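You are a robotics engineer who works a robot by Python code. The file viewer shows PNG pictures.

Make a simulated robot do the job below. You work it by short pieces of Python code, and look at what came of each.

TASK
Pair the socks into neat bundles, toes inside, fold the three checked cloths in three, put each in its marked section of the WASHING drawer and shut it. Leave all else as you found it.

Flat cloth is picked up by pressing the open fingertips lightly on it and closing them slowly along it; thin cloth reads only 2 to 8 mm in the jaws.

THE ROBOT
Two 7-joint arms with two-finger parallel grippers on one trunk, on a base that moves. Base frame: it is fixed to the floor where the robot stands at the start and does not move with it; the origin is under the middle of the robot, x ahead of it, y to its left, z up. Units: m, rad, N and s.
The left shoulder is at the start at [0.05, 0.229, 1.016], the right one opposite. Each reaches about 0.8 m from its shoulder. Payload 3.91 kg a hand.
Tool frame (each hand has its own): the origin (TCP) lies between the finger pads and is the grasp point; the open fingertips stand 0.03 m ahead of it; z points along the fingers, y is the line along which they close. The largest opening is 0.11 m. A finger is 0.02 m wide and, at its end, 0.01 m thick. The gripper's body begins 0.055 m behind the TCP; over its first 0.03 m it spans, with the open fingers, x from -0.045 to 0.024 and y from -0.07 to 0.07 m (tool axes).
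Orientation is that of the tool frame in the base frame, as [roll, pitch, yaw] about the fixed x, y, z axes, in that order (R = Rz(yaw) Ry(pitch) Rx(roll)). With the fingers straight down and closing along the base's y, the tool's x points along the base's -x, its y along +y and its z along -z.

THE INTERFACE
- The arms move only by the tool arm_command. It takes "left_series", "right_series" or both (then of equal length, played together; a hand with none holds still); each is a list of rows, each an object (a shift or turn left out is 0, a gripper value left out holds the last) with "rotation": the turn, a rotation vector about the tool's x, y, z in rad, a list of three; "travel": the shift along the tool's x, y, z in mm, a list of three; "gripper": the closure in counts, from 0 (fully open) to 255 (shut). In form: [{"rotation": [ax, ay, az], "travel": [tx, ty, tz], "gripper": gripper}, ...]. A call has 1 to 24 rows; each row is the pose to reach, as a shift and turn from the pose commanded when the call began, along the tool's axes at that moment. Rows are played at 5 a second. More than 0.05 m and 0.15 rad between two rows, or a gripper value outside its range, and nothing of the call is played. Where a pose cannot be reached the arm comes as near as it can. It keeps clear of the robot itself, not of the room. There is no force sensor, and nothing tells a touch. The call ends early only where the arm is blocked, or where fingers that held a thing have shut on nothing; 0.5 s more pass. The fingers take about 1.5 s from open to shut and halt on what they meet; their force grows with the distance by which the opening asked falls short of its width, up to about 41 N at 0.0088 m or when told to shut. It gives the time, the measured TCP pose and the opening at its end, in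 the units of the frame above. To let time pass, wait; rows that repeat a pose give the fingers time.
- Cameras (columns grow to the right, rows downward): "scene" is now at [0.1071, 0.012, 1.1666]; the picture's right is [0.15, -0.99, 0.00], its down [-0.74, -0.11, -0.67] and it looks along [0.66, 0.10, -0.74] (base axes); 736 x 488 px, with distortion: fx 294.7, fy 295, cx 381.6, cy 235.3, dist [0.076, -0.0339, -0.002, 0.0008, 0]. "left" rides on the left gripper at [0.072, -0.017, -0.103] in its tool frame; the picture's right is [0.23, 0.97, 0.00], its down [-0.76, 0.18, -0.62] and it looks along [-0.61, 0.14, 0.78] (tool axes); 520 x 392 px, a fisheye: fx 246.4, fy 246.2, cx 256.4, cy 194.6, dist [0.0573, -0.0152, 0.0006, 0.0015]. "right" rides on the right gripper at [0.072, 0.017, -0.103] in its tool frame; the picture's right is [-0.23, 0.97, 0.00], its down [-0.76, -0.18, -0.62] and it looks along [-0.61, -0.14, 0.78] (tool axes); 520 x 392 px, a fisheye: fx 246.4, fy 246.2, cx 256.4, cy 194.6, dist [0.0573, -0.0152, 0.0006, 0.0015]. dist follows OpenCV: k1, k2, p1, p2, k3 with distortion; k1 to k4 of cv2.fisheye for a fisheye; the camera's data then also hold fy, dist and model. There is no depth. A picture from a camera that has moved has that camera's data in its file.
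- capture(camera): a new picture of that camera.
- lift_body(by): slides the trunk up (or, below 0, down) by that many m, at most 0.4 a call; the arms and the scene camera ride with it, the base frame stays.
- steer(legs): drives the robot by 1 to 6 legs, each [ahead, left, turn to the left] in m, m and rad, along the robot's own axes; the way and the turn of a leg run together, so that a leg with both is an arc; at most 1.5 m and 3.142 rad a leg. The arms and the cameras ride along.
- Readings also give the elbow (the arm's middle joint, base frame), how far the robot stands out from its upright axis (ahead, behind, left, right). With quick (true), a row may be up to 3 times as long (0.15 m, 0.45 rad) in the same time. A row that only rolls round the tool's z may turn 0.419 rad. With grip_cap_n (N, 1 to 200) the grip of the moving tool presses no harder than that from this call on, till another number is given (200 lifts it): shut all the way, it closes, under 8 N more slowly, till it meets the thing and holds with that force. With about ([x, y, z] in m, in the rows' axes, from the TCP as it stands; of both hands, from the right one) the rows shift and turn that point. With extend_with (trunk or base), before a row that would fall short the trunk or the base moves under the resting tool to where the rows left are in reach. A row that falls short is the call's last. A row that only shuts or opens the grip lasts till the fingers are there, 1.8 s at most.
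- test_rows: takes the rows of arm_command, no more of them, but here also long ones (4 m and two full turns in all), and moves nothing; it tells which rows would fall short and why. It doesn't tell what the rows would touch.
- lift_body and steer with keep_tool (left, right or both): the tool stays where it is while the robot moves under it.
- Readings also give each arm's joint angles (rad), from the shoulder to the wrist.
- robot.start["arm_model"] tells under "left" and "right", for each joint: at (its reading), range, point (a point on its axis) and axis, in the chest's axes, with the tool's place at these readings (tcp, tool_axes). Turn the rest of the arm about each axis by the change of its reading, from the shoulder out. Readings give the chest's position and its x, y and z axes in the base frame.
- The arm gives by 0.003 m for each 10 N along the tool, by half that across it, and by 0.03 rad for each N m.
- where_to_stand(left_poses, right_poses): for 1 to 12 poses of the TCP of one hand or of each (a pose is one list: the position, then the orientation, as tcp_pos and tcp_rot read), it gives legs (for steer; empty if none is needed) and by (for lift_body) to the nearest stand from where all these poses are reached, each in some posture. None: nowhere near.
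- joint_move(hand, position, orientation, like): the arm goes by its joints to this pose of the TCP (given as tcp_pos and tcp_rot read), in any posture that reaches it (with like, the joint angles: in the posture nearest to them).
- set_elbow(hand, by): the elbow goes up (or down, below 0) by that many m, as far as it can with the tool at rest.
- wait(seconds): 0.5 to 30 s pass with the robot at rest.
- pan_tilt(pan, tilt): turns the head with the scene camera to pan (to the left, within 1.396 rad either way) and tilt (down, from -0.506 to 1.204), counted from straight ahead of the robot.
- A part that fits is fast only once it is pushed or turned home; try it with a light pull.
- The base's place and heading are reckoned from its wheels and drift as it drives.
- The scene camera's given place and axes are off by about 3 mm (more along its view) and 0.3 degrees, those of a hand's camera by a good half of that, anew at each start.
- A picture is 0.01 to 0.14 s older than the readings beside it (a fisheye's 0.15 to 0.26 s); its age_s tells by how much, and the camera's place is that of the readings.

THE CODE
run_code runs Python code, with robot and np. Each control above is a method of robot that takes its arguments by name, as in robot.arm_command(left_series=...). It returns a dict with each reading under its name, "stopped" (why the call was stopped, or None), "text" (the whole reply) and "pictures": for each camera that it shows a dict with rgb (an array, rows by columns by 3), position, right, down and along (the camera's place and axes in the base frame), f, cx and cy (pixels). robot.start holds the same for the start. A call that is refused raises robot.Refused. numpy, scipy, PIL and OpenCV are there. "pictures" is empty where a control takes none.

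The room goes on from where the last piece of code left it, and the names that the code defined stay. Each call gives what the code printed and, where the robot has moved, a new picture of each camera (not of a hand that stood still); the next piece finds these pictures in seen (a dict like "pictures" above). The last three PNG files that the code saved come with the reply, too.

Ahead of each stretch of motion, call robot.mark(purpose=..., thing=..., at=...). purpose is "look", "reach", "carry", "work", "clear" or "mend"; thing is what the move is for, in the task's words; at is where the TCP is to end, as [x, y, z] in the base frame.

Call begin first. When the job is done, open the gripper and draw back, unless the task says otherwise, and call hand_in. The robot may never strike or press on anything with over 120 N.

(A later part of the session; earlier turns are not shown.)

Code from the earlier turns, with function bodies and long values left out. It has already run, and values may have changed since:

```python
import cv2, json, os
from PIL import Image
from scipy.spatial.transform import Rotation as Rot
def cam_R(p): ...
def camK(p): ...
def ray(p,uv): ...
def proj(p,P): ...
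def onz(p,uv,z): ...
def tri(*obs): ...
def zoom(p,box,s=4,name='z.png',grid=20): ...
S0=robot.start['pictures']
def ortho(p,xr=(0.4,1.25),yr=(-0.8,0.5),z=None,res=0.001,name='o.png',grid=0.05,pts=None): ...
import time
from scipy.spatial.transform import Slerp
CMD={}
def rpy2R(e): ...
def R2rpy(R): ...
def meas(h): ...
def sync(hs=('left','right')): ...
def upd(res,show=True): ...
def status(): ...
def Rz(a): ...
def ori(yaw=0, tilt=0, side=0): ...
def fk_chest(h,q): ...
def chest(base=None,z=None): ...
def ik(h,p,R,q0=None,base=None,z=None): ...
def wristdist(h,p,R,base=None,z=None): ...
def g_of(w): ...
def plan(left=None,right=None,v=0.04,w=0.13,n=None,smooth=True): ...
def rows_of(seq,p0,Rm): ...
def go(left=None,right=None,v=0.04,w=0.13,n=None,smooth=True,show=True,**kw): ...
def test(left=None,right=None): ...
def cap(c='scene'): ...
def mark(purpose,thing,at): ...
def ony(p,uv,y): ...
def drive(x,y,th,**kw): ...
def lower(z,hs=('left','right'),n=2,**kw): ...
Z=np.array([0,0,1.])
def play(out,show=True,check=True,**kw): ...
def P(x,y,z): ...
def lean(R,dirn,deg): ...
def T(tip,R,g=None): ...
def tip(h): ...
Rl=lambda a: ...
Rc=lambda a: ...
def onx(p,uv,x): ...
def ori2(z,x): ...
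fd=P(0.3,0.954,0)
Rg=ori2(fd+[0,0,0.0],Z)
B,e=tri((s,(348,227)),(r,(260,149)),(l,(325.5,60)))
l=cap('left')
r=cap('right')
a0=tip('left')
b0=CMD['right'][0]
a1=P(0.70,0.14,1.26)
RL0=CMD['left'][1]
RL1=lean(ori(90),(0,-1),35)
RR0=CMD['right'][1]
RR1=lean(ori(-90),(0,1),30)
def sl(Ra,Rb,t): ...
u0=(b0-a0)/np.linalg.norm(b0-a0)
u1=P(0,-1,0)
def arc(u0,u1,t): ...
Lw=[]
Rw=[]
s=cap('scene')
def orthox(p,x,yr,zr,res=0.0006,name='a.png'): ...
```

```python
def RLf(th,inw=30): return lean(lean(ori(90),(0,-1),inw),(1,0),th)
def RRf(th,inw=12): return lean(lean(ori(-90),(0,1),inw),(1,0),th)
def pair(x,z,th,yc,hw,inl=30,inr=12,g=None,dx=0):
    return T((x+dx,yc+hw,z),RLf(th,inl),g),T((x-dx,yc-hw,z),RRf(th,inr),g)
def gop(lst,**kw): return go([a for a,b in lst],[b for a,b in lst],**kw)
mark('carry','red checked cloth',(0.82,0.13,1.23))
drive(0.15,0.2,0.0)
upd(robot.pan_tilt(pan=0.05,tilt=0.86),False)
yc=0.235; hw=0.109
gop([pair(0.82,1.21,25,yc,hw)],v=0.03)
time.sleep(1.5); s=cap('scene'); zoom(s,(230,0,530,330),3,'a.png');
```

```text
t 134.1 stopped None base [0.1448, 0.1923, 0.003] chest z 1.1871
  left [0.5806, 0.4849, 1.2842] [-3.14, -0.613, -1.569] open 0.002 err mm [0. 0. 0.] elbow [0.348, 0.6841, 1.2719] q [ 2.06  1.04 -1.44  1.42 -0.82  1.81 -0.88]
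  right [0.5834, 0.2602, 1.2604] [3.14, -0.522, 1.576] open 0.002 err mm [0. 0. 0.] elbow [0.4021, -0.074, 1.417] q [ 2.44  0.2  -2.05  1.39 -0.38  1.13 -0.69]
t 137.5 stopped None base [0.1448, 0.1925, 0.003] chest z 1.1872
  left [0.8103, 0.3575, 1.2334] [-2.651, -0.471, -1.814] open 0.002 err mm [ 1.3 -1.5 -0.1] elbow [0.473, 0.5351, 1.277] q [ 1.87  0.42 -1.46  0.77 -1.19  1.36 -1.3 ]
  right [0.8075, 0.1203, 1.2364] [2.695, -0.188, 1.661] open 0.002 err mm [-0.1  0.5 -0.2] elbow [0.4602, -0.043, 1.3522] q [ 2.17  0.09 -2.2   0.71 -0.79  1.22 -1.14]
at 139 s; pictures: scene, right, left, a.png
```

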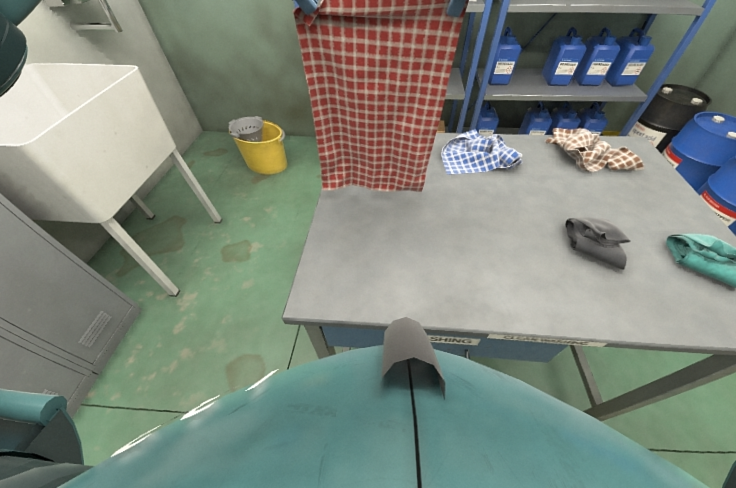

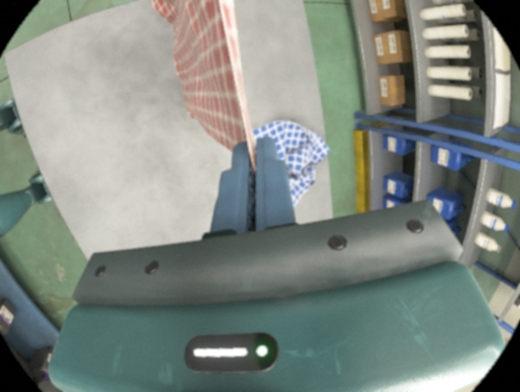

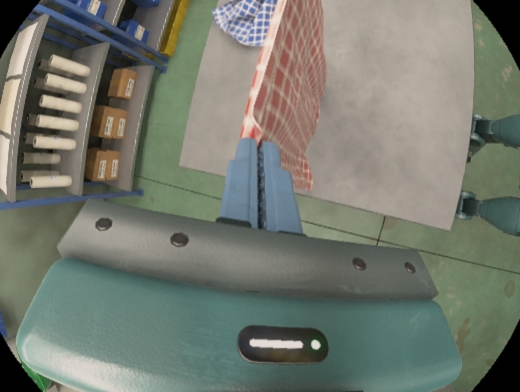

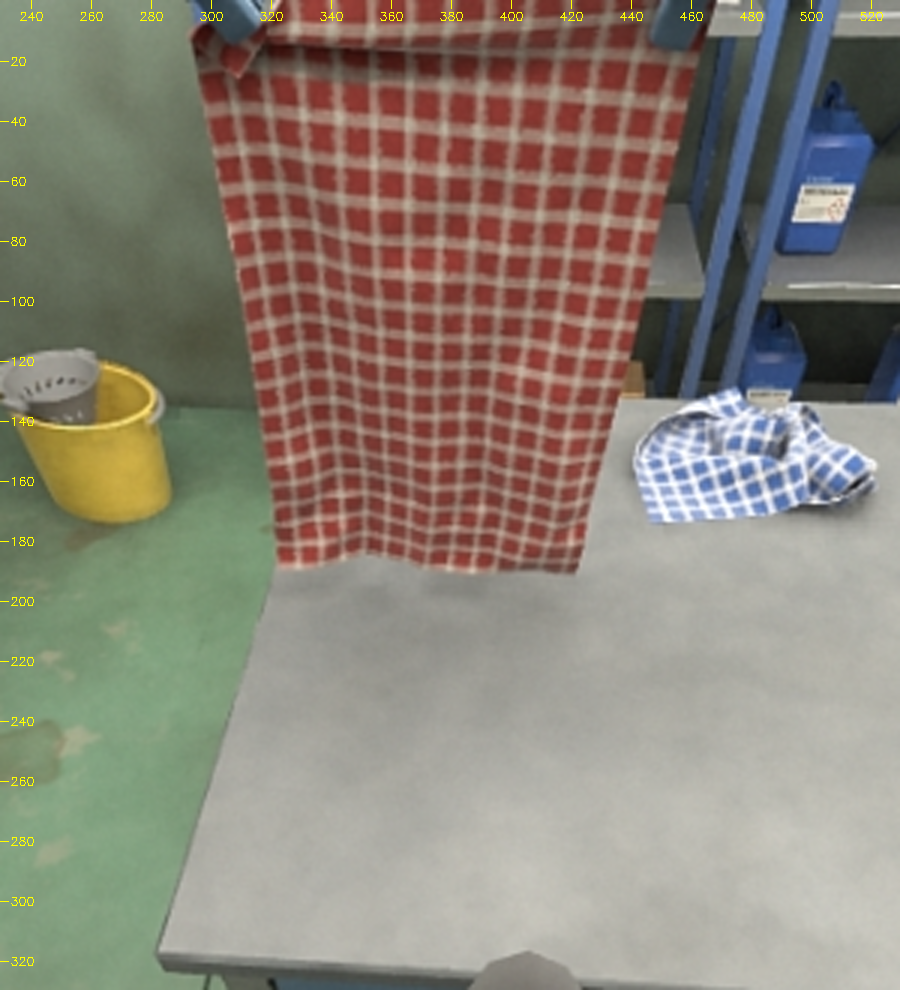

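```python
print(onx(s,[(322,188),(422,190.5)],0.815).round(3), 'table corner',onz(s,[(283,317)],0.82).round(3))
hw=0.107
mark('work','red checked cloth',(0.47,0.128,0.96))
gop([pair(0.79,1.175,25,yc,hw),pair(0.68,1.10,25,yc,hw),pair(0.55,0.99,20,yc,hw),pair(0.475,0.93,15,yc,hw)],v=0.025)
s=cap('scene'); ortho(s,xr=(0.45,0.9),yr=(0.0,0.45),z=0.821,res=0.0005,name='a.png');
```

```text
[[0.815 0.38  0.855]
 [0.815 0.132 0.859]] table corner [[0.489 0.397 0.82 ]]
t 143.4 stopped None base [0.1448, 0.1925, 0.003] chest z 1.1872
  left [0.4679, 0.3562, 0.9556] [-2.841, -0.503, -1.723] open 0.002 err mm [-0.4 -0.8  0.5] elbow [0.303, 0.718, 1.1771] q [ 1.53  1.28 -1.86  2.46 -1.87  0.8  -0.42]
  right [0.4671, 0.1212, 0.9582] [2.873, -0.201, 1.623] open 0.002 err mm [-0.3 -0.6 -0.1] elbow [0.4499, -0.1638, 1.307] q [ 2.06  0.5  -2.26  2.42 -1.99  0.86  0.43]
at 143 s; pictures: scene, right, left, a.png
```

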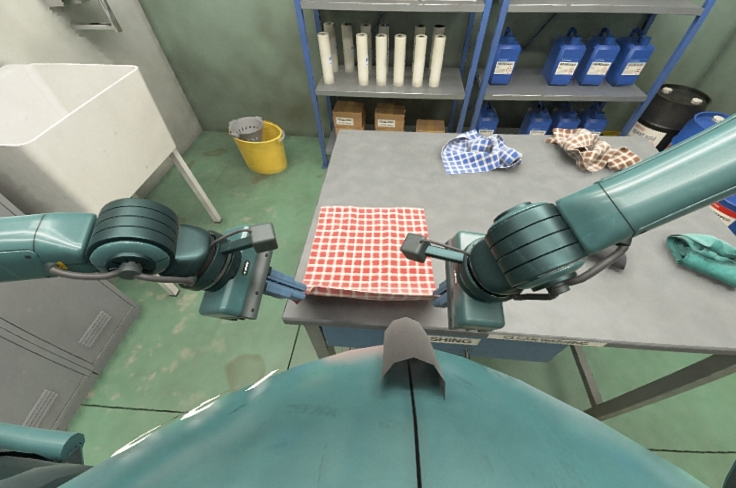

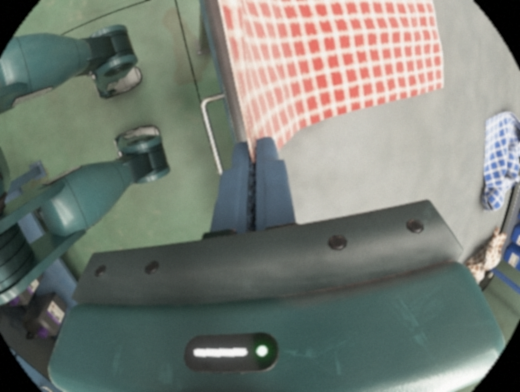

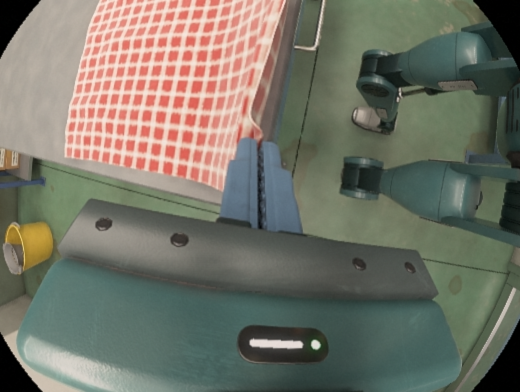

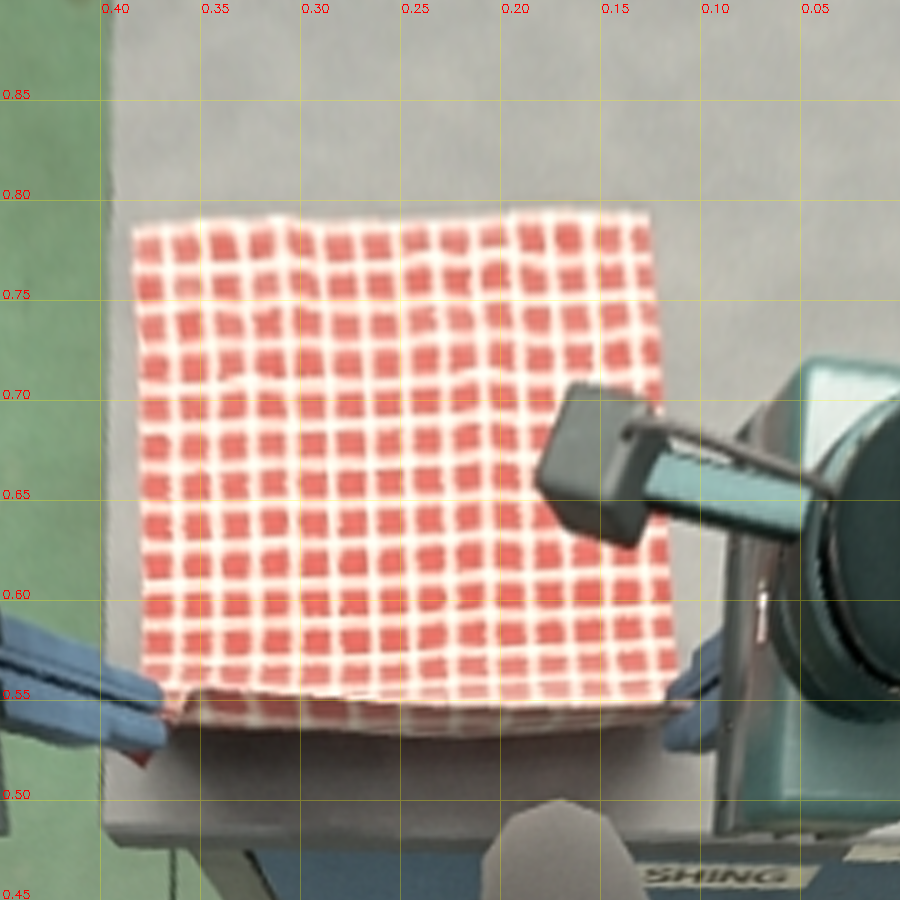

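```python
mark('work','red checked cloth',(0.65,0.138,0.865))
gop([pair(0.53,0.922,0,0.241,hw,27,11),pair(0.59,0.897,-18,0.244,hw,24,10,dx=-0.001),pair(0.622,0.865,-30,0.245,hw,21,10,dx=-0.002),pair(0.633,0.841,-35,0.245,hw,20,10,dx=-0.003)],v=0.02)
s=cap('scene'); ortho(s,xr=(0.45,0.9),yr=(0.0,0.45),z=0.823,res=0.0005,name='a.png');
```

```text
t 146.4 stopped None base [0.1448, 0.1925, 0.003] chest z 1.1879
  left [0.6459, 0.3615, 0.8644] [2.505, -0.288, -1.362] open 0.0017 err mm [-0.3 -0.8  0.3] elbow [0.4818, 0.5222, 1.1151] q [ 1.34  0.37 -1.78  0.78 -0.96  1.63 -1.13]
  right [0.6524, 0.1325, 0.8647] [-2.522, -0.148, 1.47] open 0.002 err mm [-0.5 -0.3 -0.5] elbow [0.499, -0.0097, 1.119] q [ 1.37 -0.01 -2.    0.46 -0.85  1.68 -1.11]
at 146 s; pictures: scene, right, left, a.png
```

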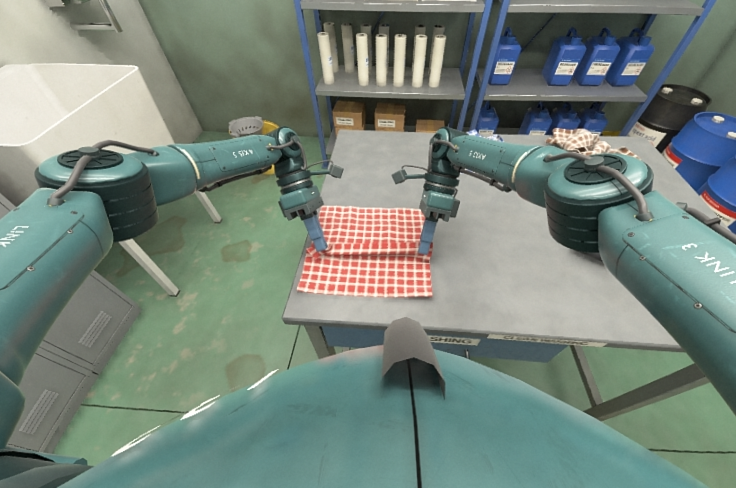

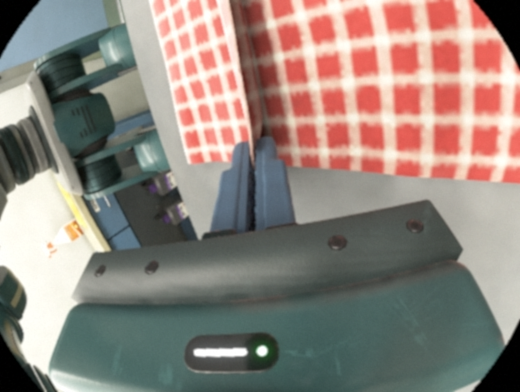

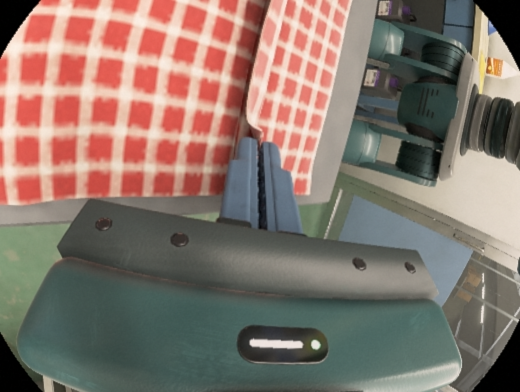

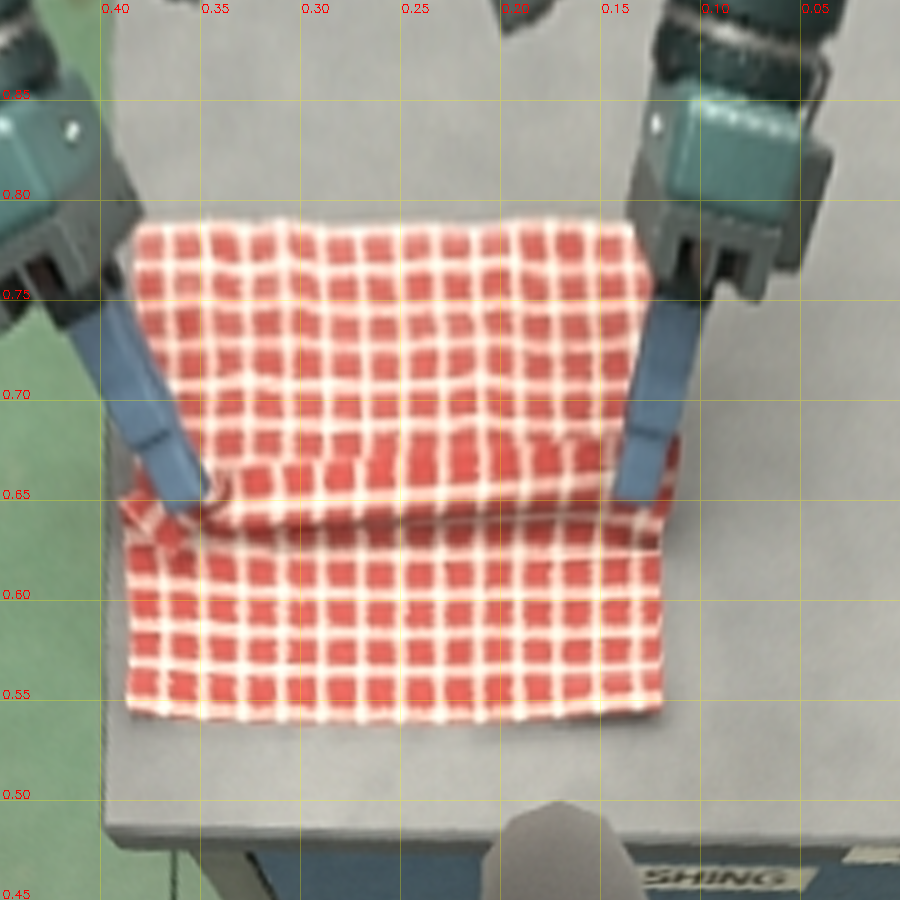

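```python
g=g_of(0.028)
mark('clear','red checked cloth',(0.74,0.14,0.9))
L=[pair(0.638,0.841,-30,0.245,hw,20,10,g,dx=-0.003),pair(0.66,0.836,-18,0.247,hw+0.004,14,8,dx=-0.003),pair(0.69,0.832,-8,0.25,hw+0.012,10,6,dx=-0.003),pair(0.735,0.885,0,0.252,hw+0.012,10,10)]
gop(L,n=[3,2,2,3])
s=cap('scene'); ortho(s,xr=(0.45,0.9),yr=(0.0,0.45),z=0.822,res=0.0005,name='a.png');
```

```text
t 148.9 stopped None base [0.1448, 0.1925, 0.003] chest z 1.1869
  left [0.7352, 0.3765, 0.9148] [-3.141, -0.173, -1.571] open 0.0281 err mm [0.2 0.3 0.3] elbow [0.4801, 0.55, 1.177] q [ 1.56  0.47 -1.86  1.06 -1.28  1.22 -1.04]
  right [0.735, 0.1275, 0.9151] [3.141, -0.173, 1.574] open 0.0284 err mm [ 0.  -0.3  0.6] elbow [0.5041, -0.0731, 1.198] q [ 1.64  0.19 -2.06  0.96 -1.08  1.12 -0.94]
at 149 s; pictures: scene, right, left, a.png
```

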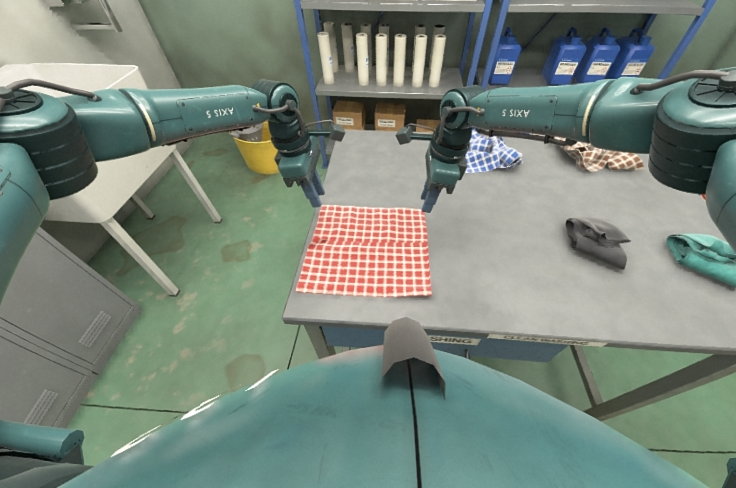

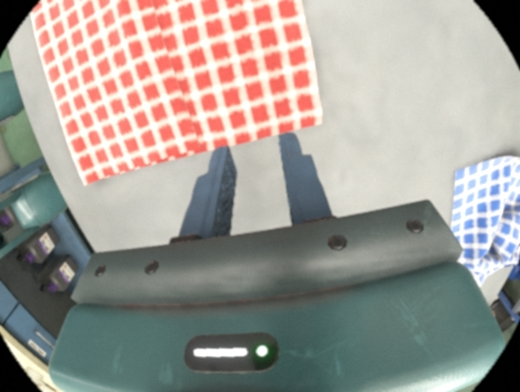

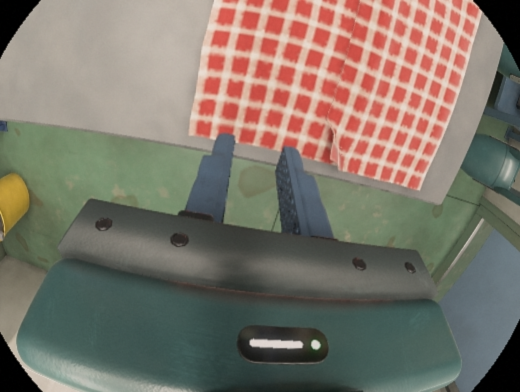

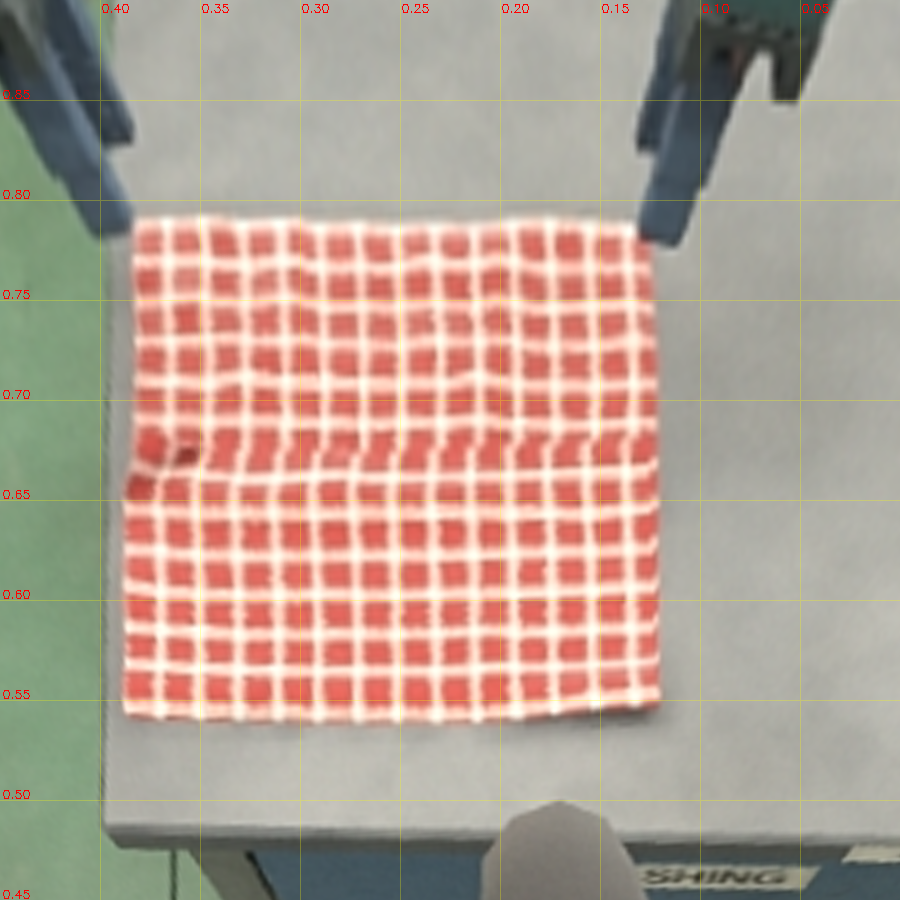

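```python
mark('reach','red checked cloth, far corners',(0.771,0.14,0.88))
drive(0.19,0.21,0.0)
gop([pair(0.771,0.855,0,0.254,0.11,8,8)],v=0.025)
l=cap('left'); r=cap('right')
a=ortho(l,xr=(0.6,0.85),yr=(0.28,0.43),z=0.821,res=0.0004,name=None,pts=[tip('left')]); b=ortho(r,xr=(0.6,0.85),yr=(0.08,0.23),z=0.821,res=0.0004,name=None,pts=[tip('right')])
Image.fromarray(np.hstack([a,b])).save('a.png')
```

```text
t 150.1 stopped None base [0.1846, 0.216, -0.005] chest z 1.187
  left [0.7803, 0.3909, 0.9147] [3.142, -0.173, -1.576] open 0.0281 err mm [0. 0. 0.] elbow [0.5262, 0.5661, 1.177] q [ 1.56  0.47 -1.86  1.06 -1.28  1.22 -1.04]
  right [0.7795, 0.1426, 0.9143] [-3.14, -0.171, 1.571] open 0.0284 err mm [0. 0. 0.] elbow [0.5481, -0.0559, 1.1971] q [ 1.64  0.19 -2.06  0.96 -1.08  1.12 -0.94]
t 151.6 stopped None base [0.1849, 0.2161, -0.005] chest z 1.187
  left [0.771, 0.3679, 0.8853] [3.14, -0.141, -1.574] open 0.0281 err mm [ 0.  -0.3  0.6] elbow [0.5319, 0.551, 1.1652] q [ 1.52  0.42 -1.88  1.07 -1.33  1.17 -0.97]
  right [0.7712, 0.1395, 0.8858] [-3.141, -0.14, 1.571] open 0.0284 err mm [ 0.2 -0.3  1.1] elbow [0.5481, -0.0551, 1.186] q [ 1.6   0.19 -2.09  0.98 -1.12  1.08 -0.91]
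at 152 s; pictures: scene, right, left, a.png
```

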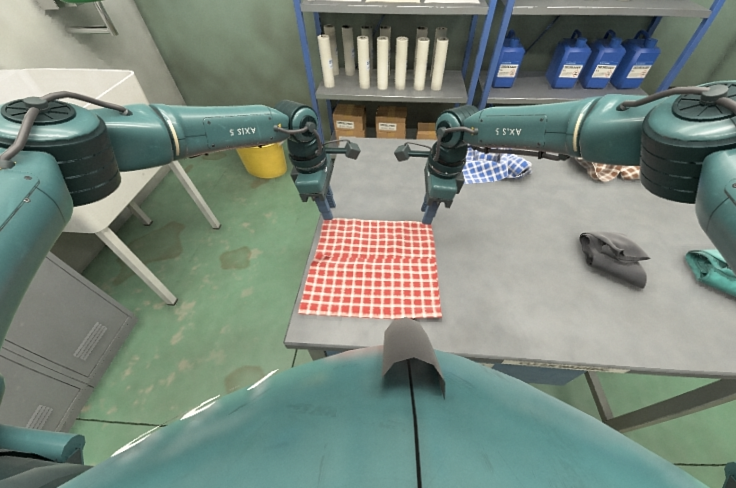

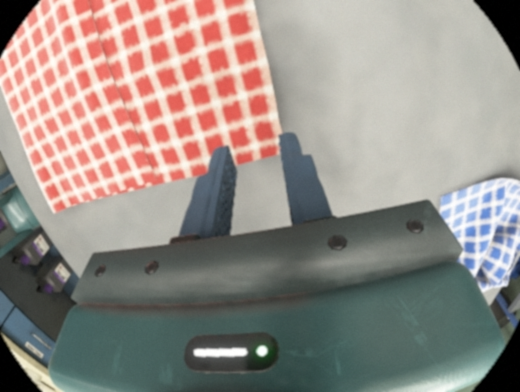

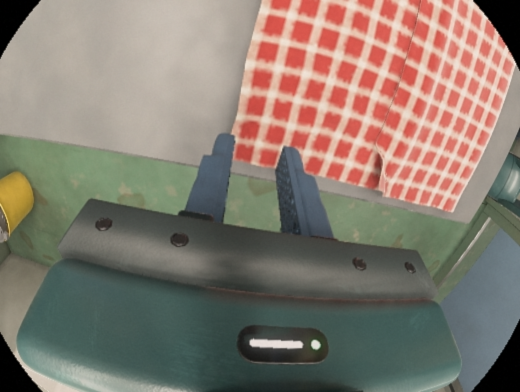

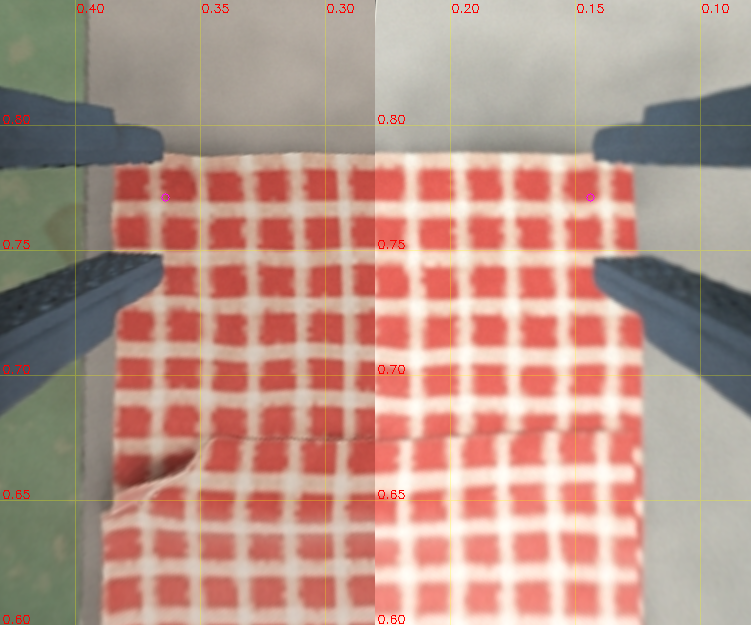

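```python
s=cap('scene')
a=zoom(l,(340,115,430,215),8,None); b=zoom(s,(300,235,360,285),16,None); Image.fromarray(np.hstack([a,b])).save('a.png')
```

```text
at 152 s; pictures: a.png
```

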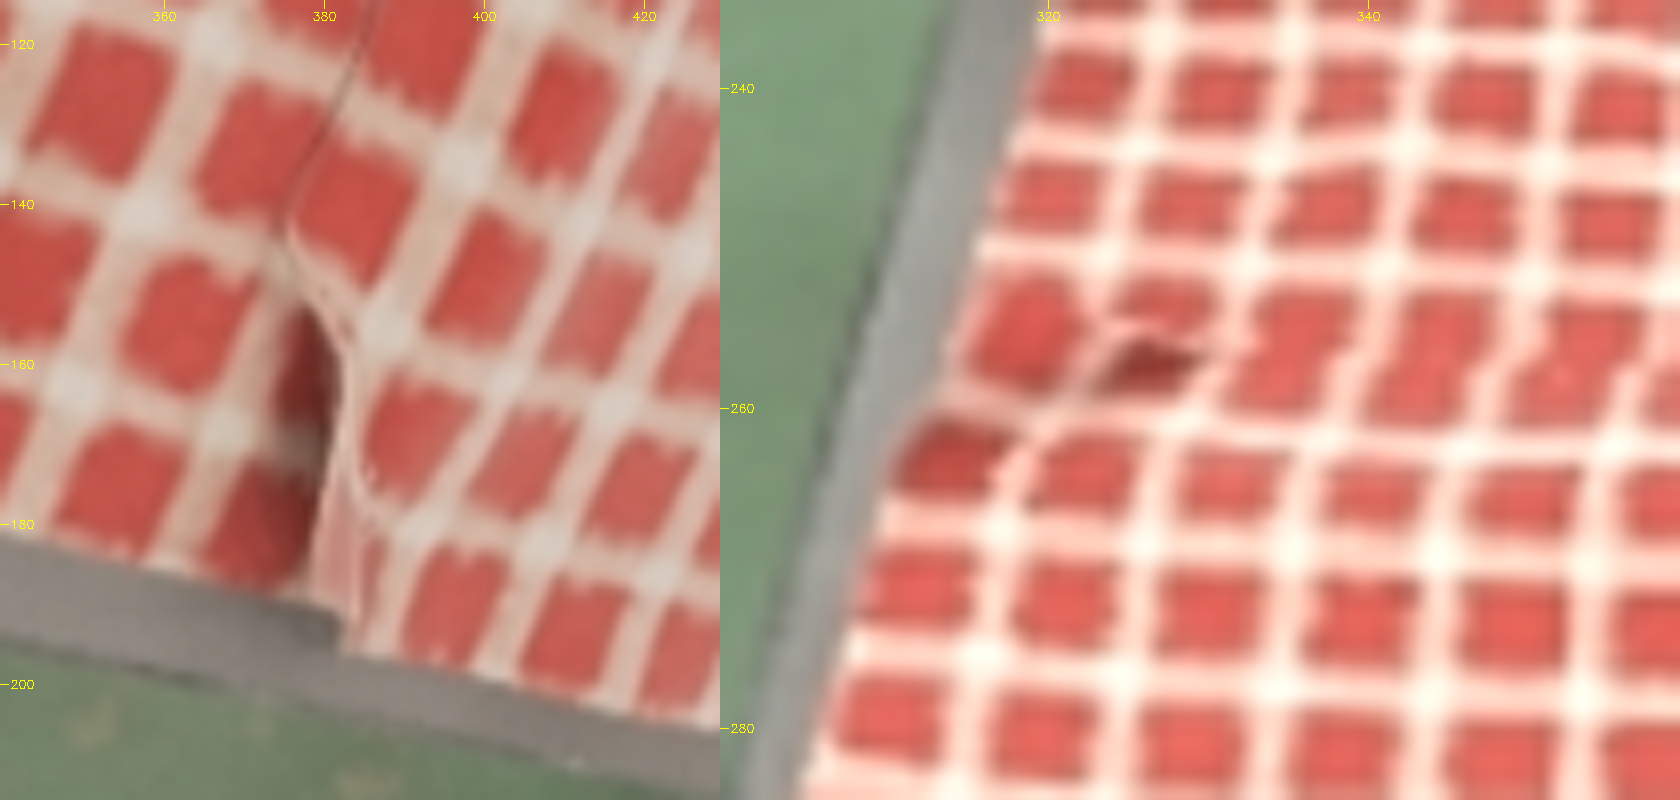

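```python
Rv=RLf(0,3)
mark('work','red checked cloth, curled corner',(0.68,0.384,0.856))
go([T((0.66,0.35,0.865),Rv),T((0.605,0.346,0.845),Rv),T((0.61,0.349,0.8255),Rv),T((0.68,0.384,0.8245),Rv),T((0.73,0.375,0.85),RLf(0,6)),T((0.77,0.366,0.85),RLf(0,8))],None,v=[0.04,0.03,0.012,0.016,0.03,0.03])
l=cap('left'); s=cap('scene')
a=zoom(l,(340,115,430,215),8,None); b=zoom(s,(300,235,360,285),16,None); Image.fromarray(np.hstack([a,b])).save('a.png')
```

```text
t 155.3 stopped None base [0.1849, 0.2161, -0.005] chest z 1.1882
  left [0.7692, 0.3699, 0.8799] [3.135, -0.14, -1.567] open 0.0281 err mm [-0.8 -0.3  0.2] elbow [0.5309, 0.5522, 1.1609] q [ 1.5   0.42 -1.87  1.07 -1.34  1.17 -0.96]
  right [0.7711, 0.1398, 0.8858] [-3.141, -0.14, 1.571] open 0.0284 err mm [ 0.1 -0.   1.1] elbow [0.5481, -0.054, 1.187] q [ 1.6   0.18 -2.09  0.98 -1.12  1.08 -0.91]
at 155 s; pictures: scene, left, a.png
```

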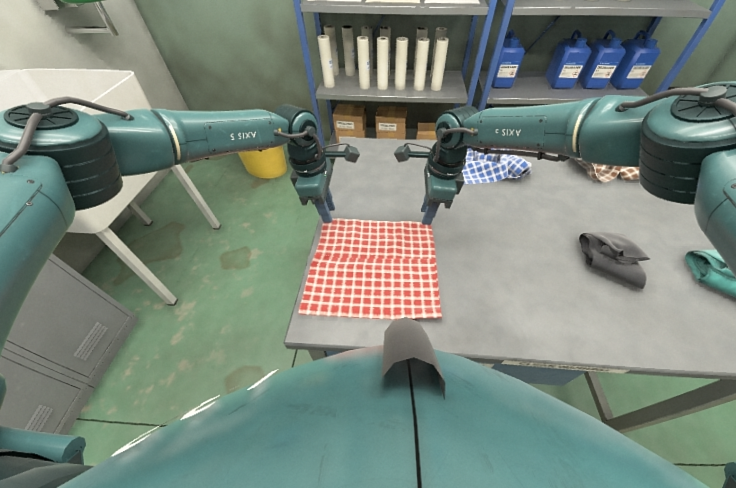

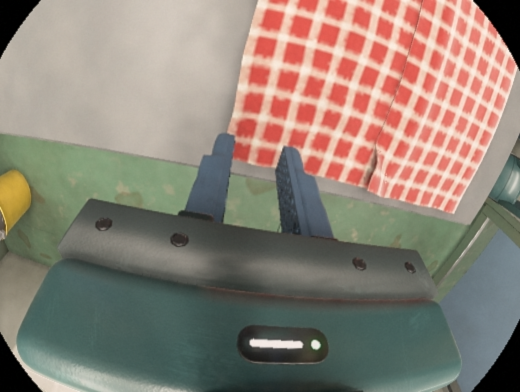

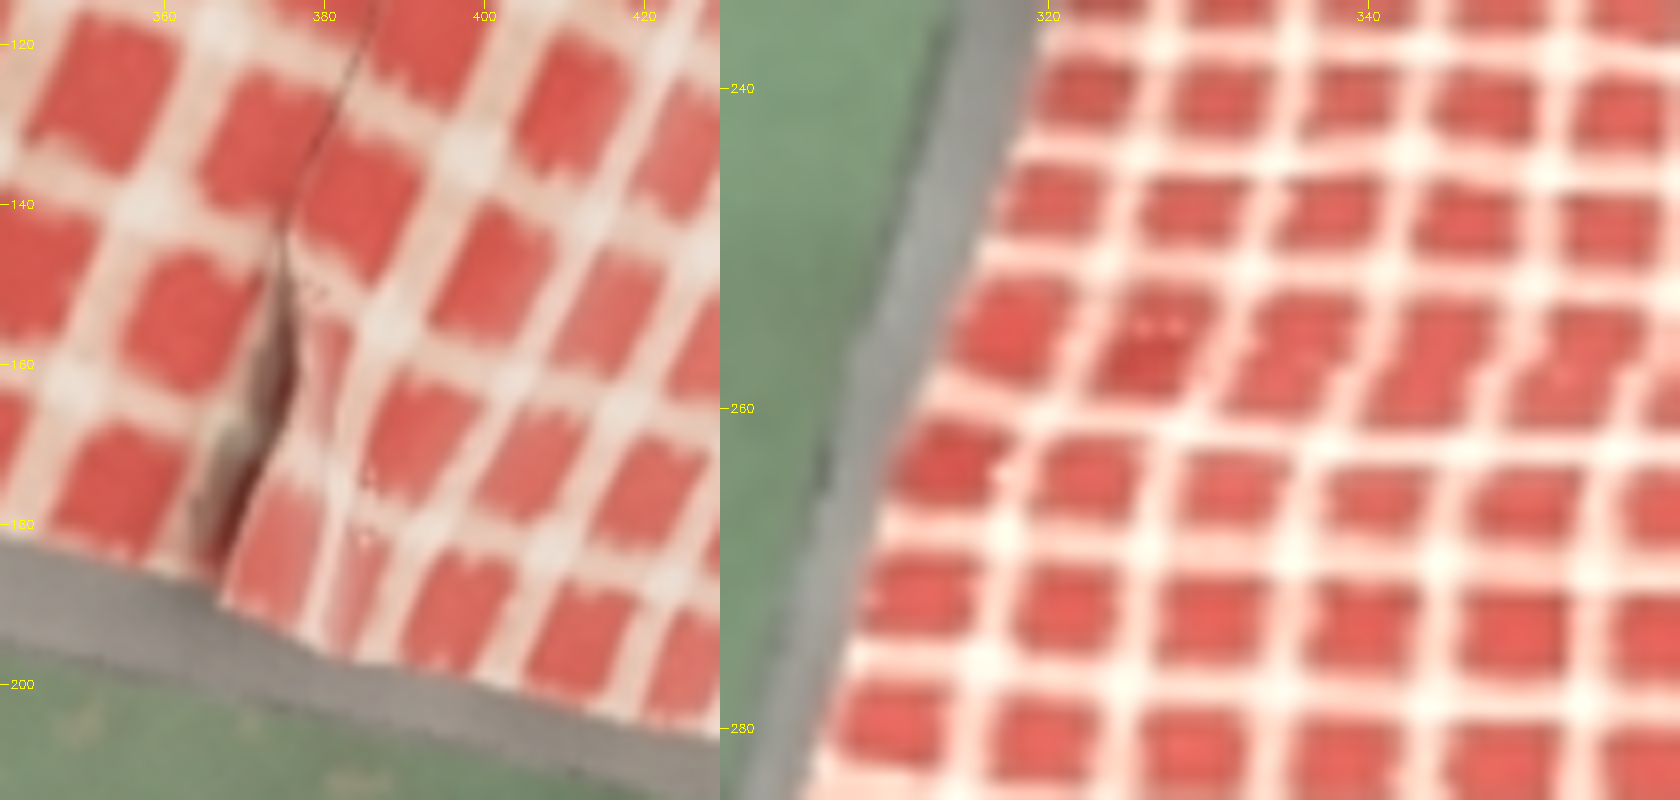

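```python
mark('reach','red checked cloth, far corners',(0.77,0.14,0.849))
gop([pair(0.770,0.819,0,0.255,0.11,8,8)],v=0.012)
mark('work','red checked cloth, far corners',(0.76,0.14,0.849))
gop([pair(0.759,0.819,0,0.255,0.11,8,8,255)],n=[5])
a=zoom(cap('left'),(130,40,400,240),3,None); b=zoom(cap('right'),(130,40,400,240),3,None); Image.fromarray(np.hstack([a,b])).save('a.png')
```

```text
t 156.6 stopped None base [0.1849, 0.2161, -0.005] chest z 1.1883
  left [0.7701, 0.3688, 0.849] [3.138, -0.138, -1.567] open 0.0281 err mm [ 0.1 -0.4  0.3] elbow [0.5321, 0.543, 1.1439] q [ 1.44  0.39 -1.88  1.01 -1.36  1.13 -0.99]
  right [0.7697, 0.1406, 0.8498] [-3.141, -0.14, 1.571] open 0.0284 err mm [-0.3 -0.2  1.1] elbow [0.548, -0.046, 1.1631] q [ 1.52  0.16 -2.1   0.91 -1.14  1.03 -0.93]
t 157.8 stopped None base [0.1849, 0.2161, -0.005] chest z 1.1864
  left [0.759, 0.3691, 0.8494] [3.14, -0.138, -1.569] open 0.0 err mm [ 0.  -0.1  0.7] elbow [0.5301, 0.5531, 1.151] q [ 1.48  0.42 -1.93  1.1  -1.34  1.09 -0.95]
  right [0.759, 0.141, 0.8503] [3.14, -0.138, 1.573] open 0.0013 err mm [0.  0.2 1.6] elbow [0.548, -0.0549, 1.1678] q [ 1.55  0.19 -2.11  1.   -1.16  1.01 -0.88]
at 158 s; pictures: scene, right, left, a.png
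```

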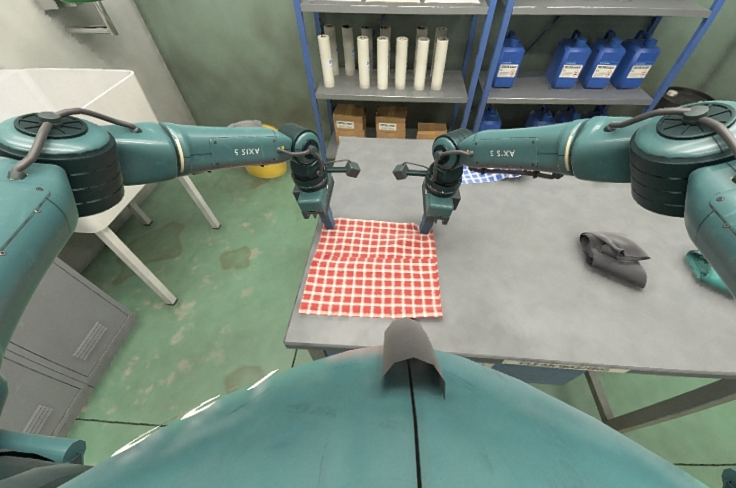

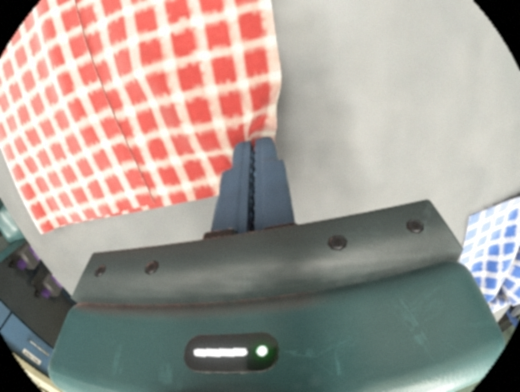

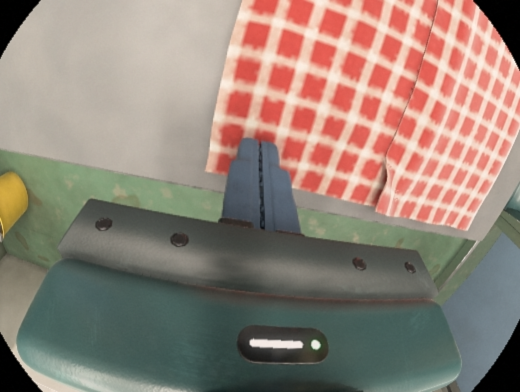

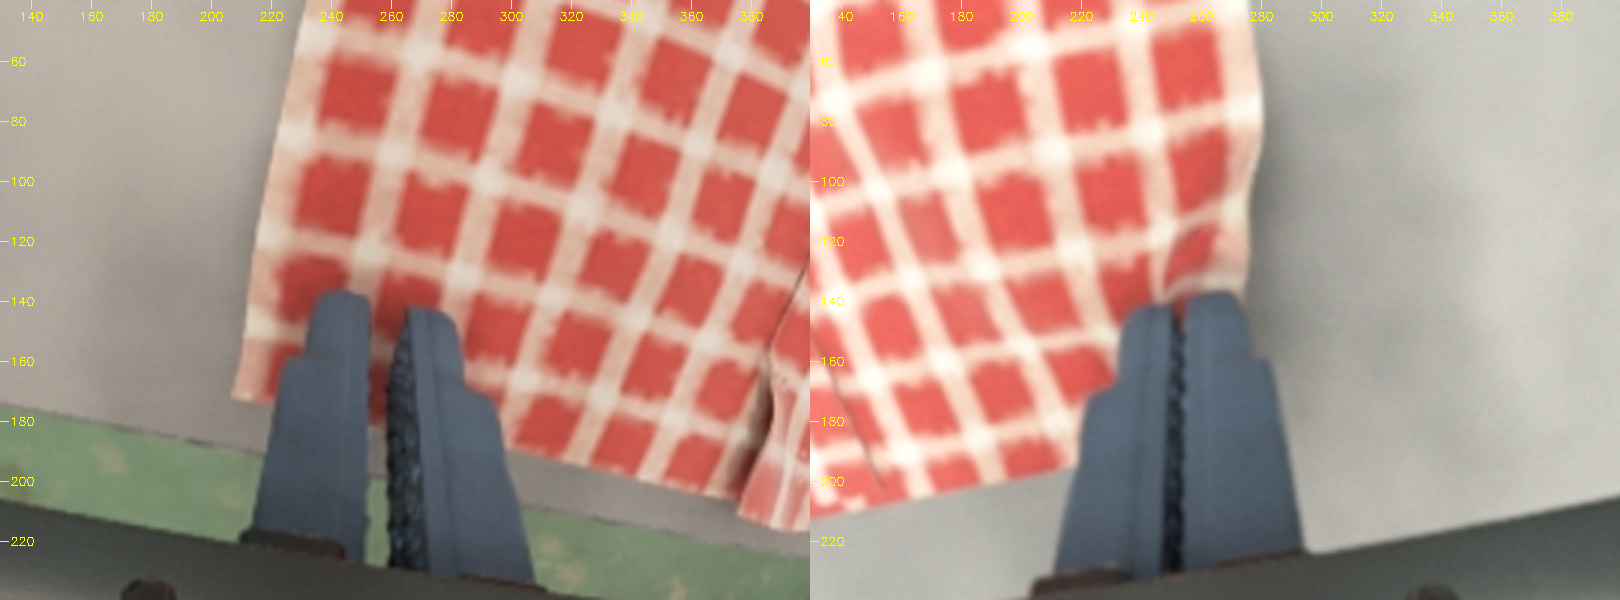

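```python
mark('mend','red checked cloth, far corners',(0.76,0.14,0.847))
g=g_of(0.028)
gop([pair(0.770,0.8205,0,0.255,0.11,8,8,g),pair(0.770,0.816,0,0.255,0.11,8,8)],n=[3,1],smooth=False)
gop([pair(0.759,0.816,0,0.255,0.11,8,8,255)],n=[5])
a=zoom(cap('left'),(130,40,400,240),3,None); b=zoom(cap('right'),(130,40,400,240),3,None); Image.fromarray(np.hstack([a,b])).save('a.png')
```

```text
t 158.9 stopped None base [0.1848, 0.2161, -0.005] chest z 1.1865
  left [0.7696, 0.3692, 0.8486] [-3.14, -0.14, -1.566] open 0.0284 err mm [-0.4  0.   2.9] elbow [0.5329, 0.543, 1.1471] q [ 1.46  0.39 -1.92  1.02 -1.33  1.11 -0.99]
  right [0.7692, 0.1409, 0.8498] [3.14, -0.14, 1.571] open 0.0284 err mm [-0.8  0.1  4.1] elbow [0.5478, -0.046, 1.161] q [ 1.52  0.16 -2.1   0.92 -1.14  1.04 -0.93]
t 160.3 stopped None base [0.1849, 0.2161, -0.005] chest z 1.1863
  left [0.7601, 0.368, 0.8486] [-3.135, -0.143, -1.576] open 0.0017 err mm [ 1.1 -1.2  2.9] elbow [0.5299, 0.553, 1.1498] q [ 1.47  0.42 -1.92  1.09 -1.35  1.09 -0.96]
  right [0.7593, 0.1417, 0.85] [3.135, -0.143, 1.573] open 0.002 err mm [0.3 0.9 4.3] elbow [0.5481, -0.0561, 1.167] q [ 1.54  0.19 -2.11  1.   -1.16  1.   -0.88]
at 160 s; pictures: scene, a.png
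```

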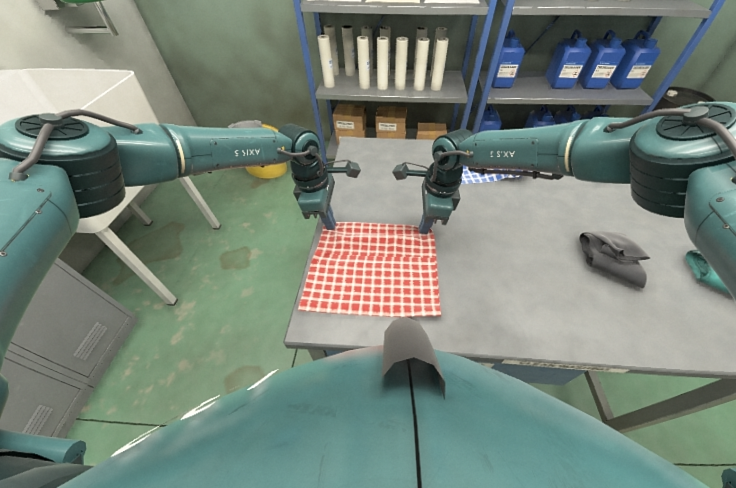

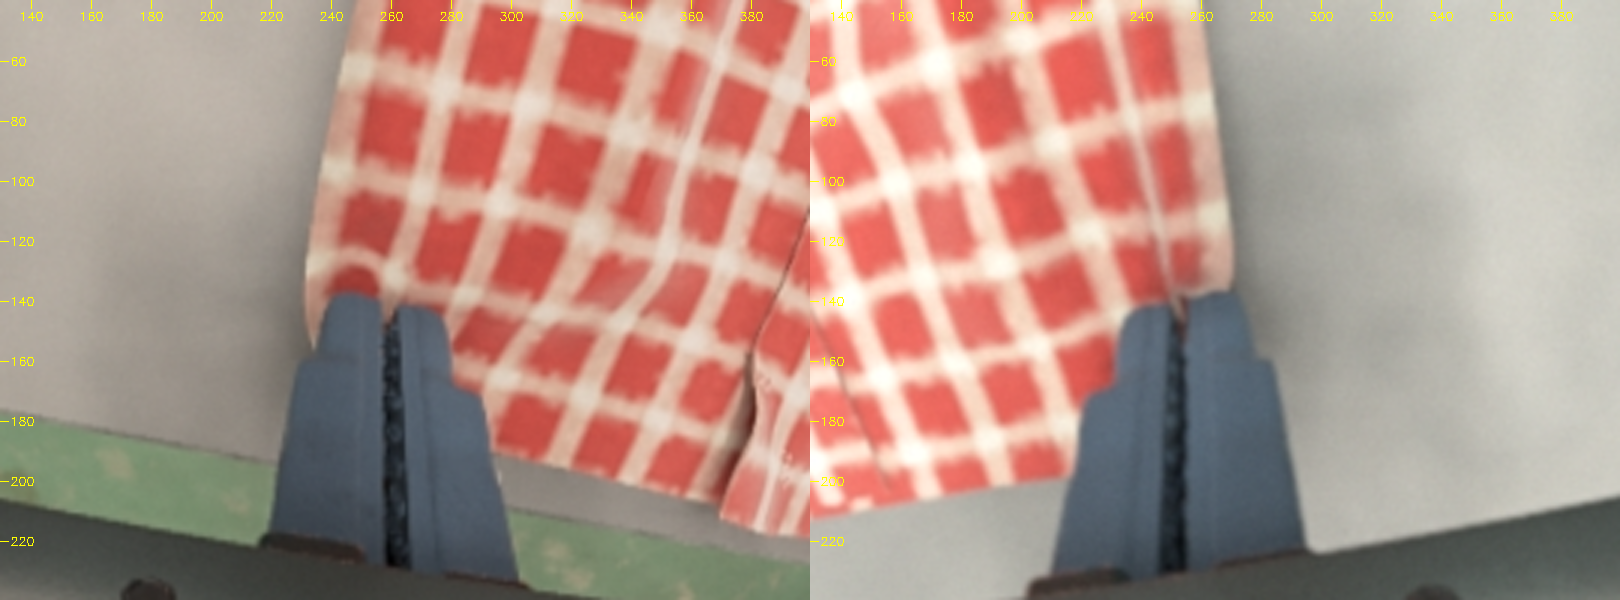

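```python
hw=0.109
mark('work','red checked cloth',(0.57,0.14,0.868))
gop([pair(0.748,0.858,3,0.255,hw,9,9),pair(0.69,0.902,12,0.254,hw,10,10),pair(0.625,0.885,25,0.253,hw,10,10),pair(0.588,0.845,35,0.252,hw,10,10)],v=0.022)
s=cap('scene'); ortho(s,xr=(0.45,0.9),yr=(0.0,0.45),z=0.825,res=0.0005,name='a.png');
```

```text
t 163.2 stopped None base [0.1849, 0.2161, -0.005] chest z 1.1875
  left [0.5706, 0.3658, 0.8692] [-2.526, -0.143, -1.669] open 0.0017 err mm [-0.5 -0.4 -0. ] elbow [0.4501, 0.671, 1.151] q [ 1.45  0.87 -2.14  2.32 -2.81  1.08  0.27]
  right [0.57, 0.1376, 0.8701] [2.52, -0.143, 1.672] open 0.0017 err mm [-1.1 -0.2  0.9] elbow [0.5218, -0.1449, 1.1792] q [ 1.59  0.48 -2.25  2.24 -2.72  1.16  0.57]
at 163 s; pictures: scene, right, left, a.png
```

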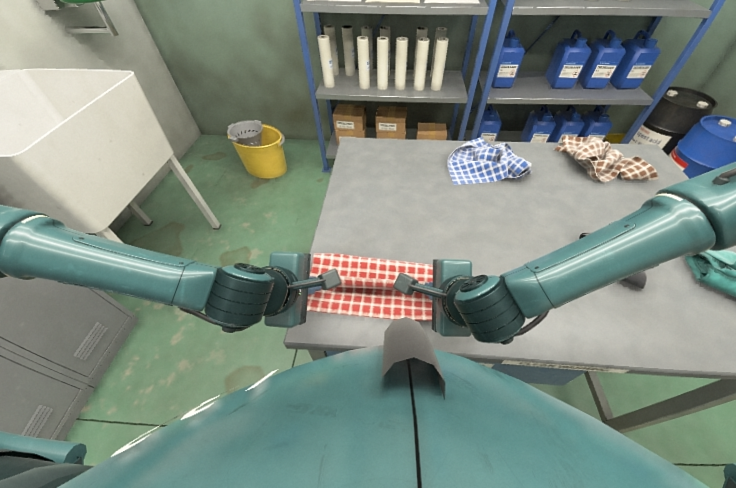

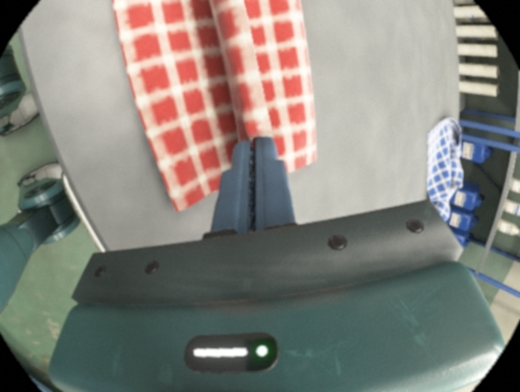

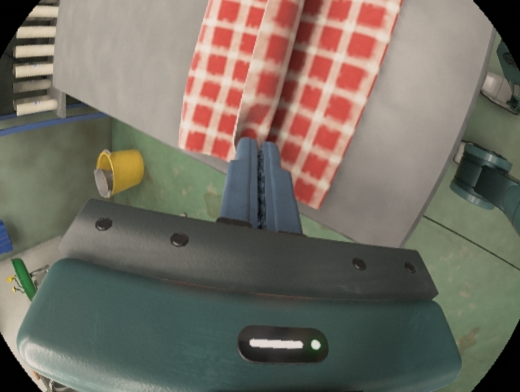

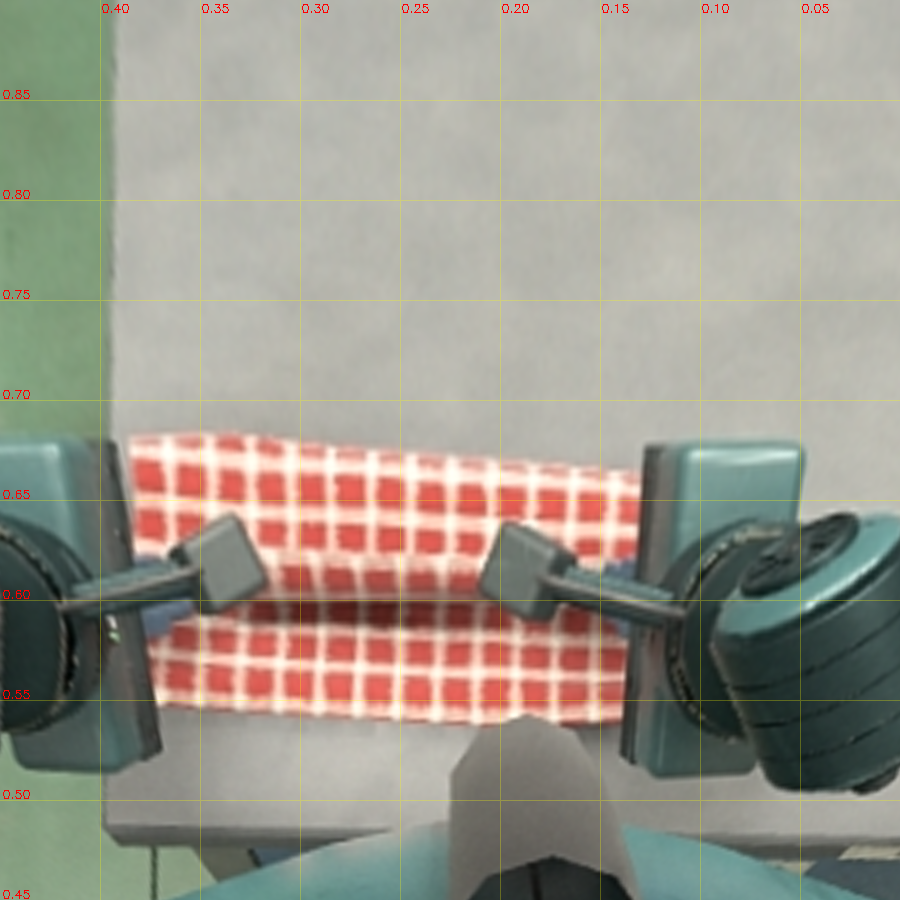

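```python
g=g_of(0.04)
mark('clear','red checked cloth',(0.56,0.13,0.96))
L=[pair(0.592,0.841,18,0.252,hw,10,10,g),pair(0.588,0.831,5,0.252,hw,8,8),pair(0.528,0.829,2,0.252,hw+0.003,8,8),pair(0.52,0.86,0,0.252,hw+0.005,10,10),pair(0.58,0.93,0,0.252,hw+0.03,12,12)]
gop(L,n=[4,2,4,1,3])
s=cap('scene'); ortho(s,xr=(0.45,0.8),yr=(0.05,0.45),z=0.825,res=0.0005,name='a.png');
```

```text
t 166.6 stopped None base [0.1848, 0.2161, -0.005] chest z 1.1876
  left [0.5796, 0.3974, 0.9602] [-3.142, -0.212, -1.573] open 0.0403 err mm [-0.4  0.2  0.9] elbow [0.432, 0.6862, 1.2291] q [ 1.83  0.95 -2.02  2.09 -1.45  1.1  -0.51]
  right [0.5789, 0.1068, 0.9605] [3.14, -0.211, 1.573] open 0.0406 err mm [-1.1  0.   1.2] elbow [0.4821, -0.1982, 1.252] q [ 1.87  0.69 -2.06  2.05 -1.43  1.   -0.31]
at 167 s; pictures: scene, right, left, a.png
```

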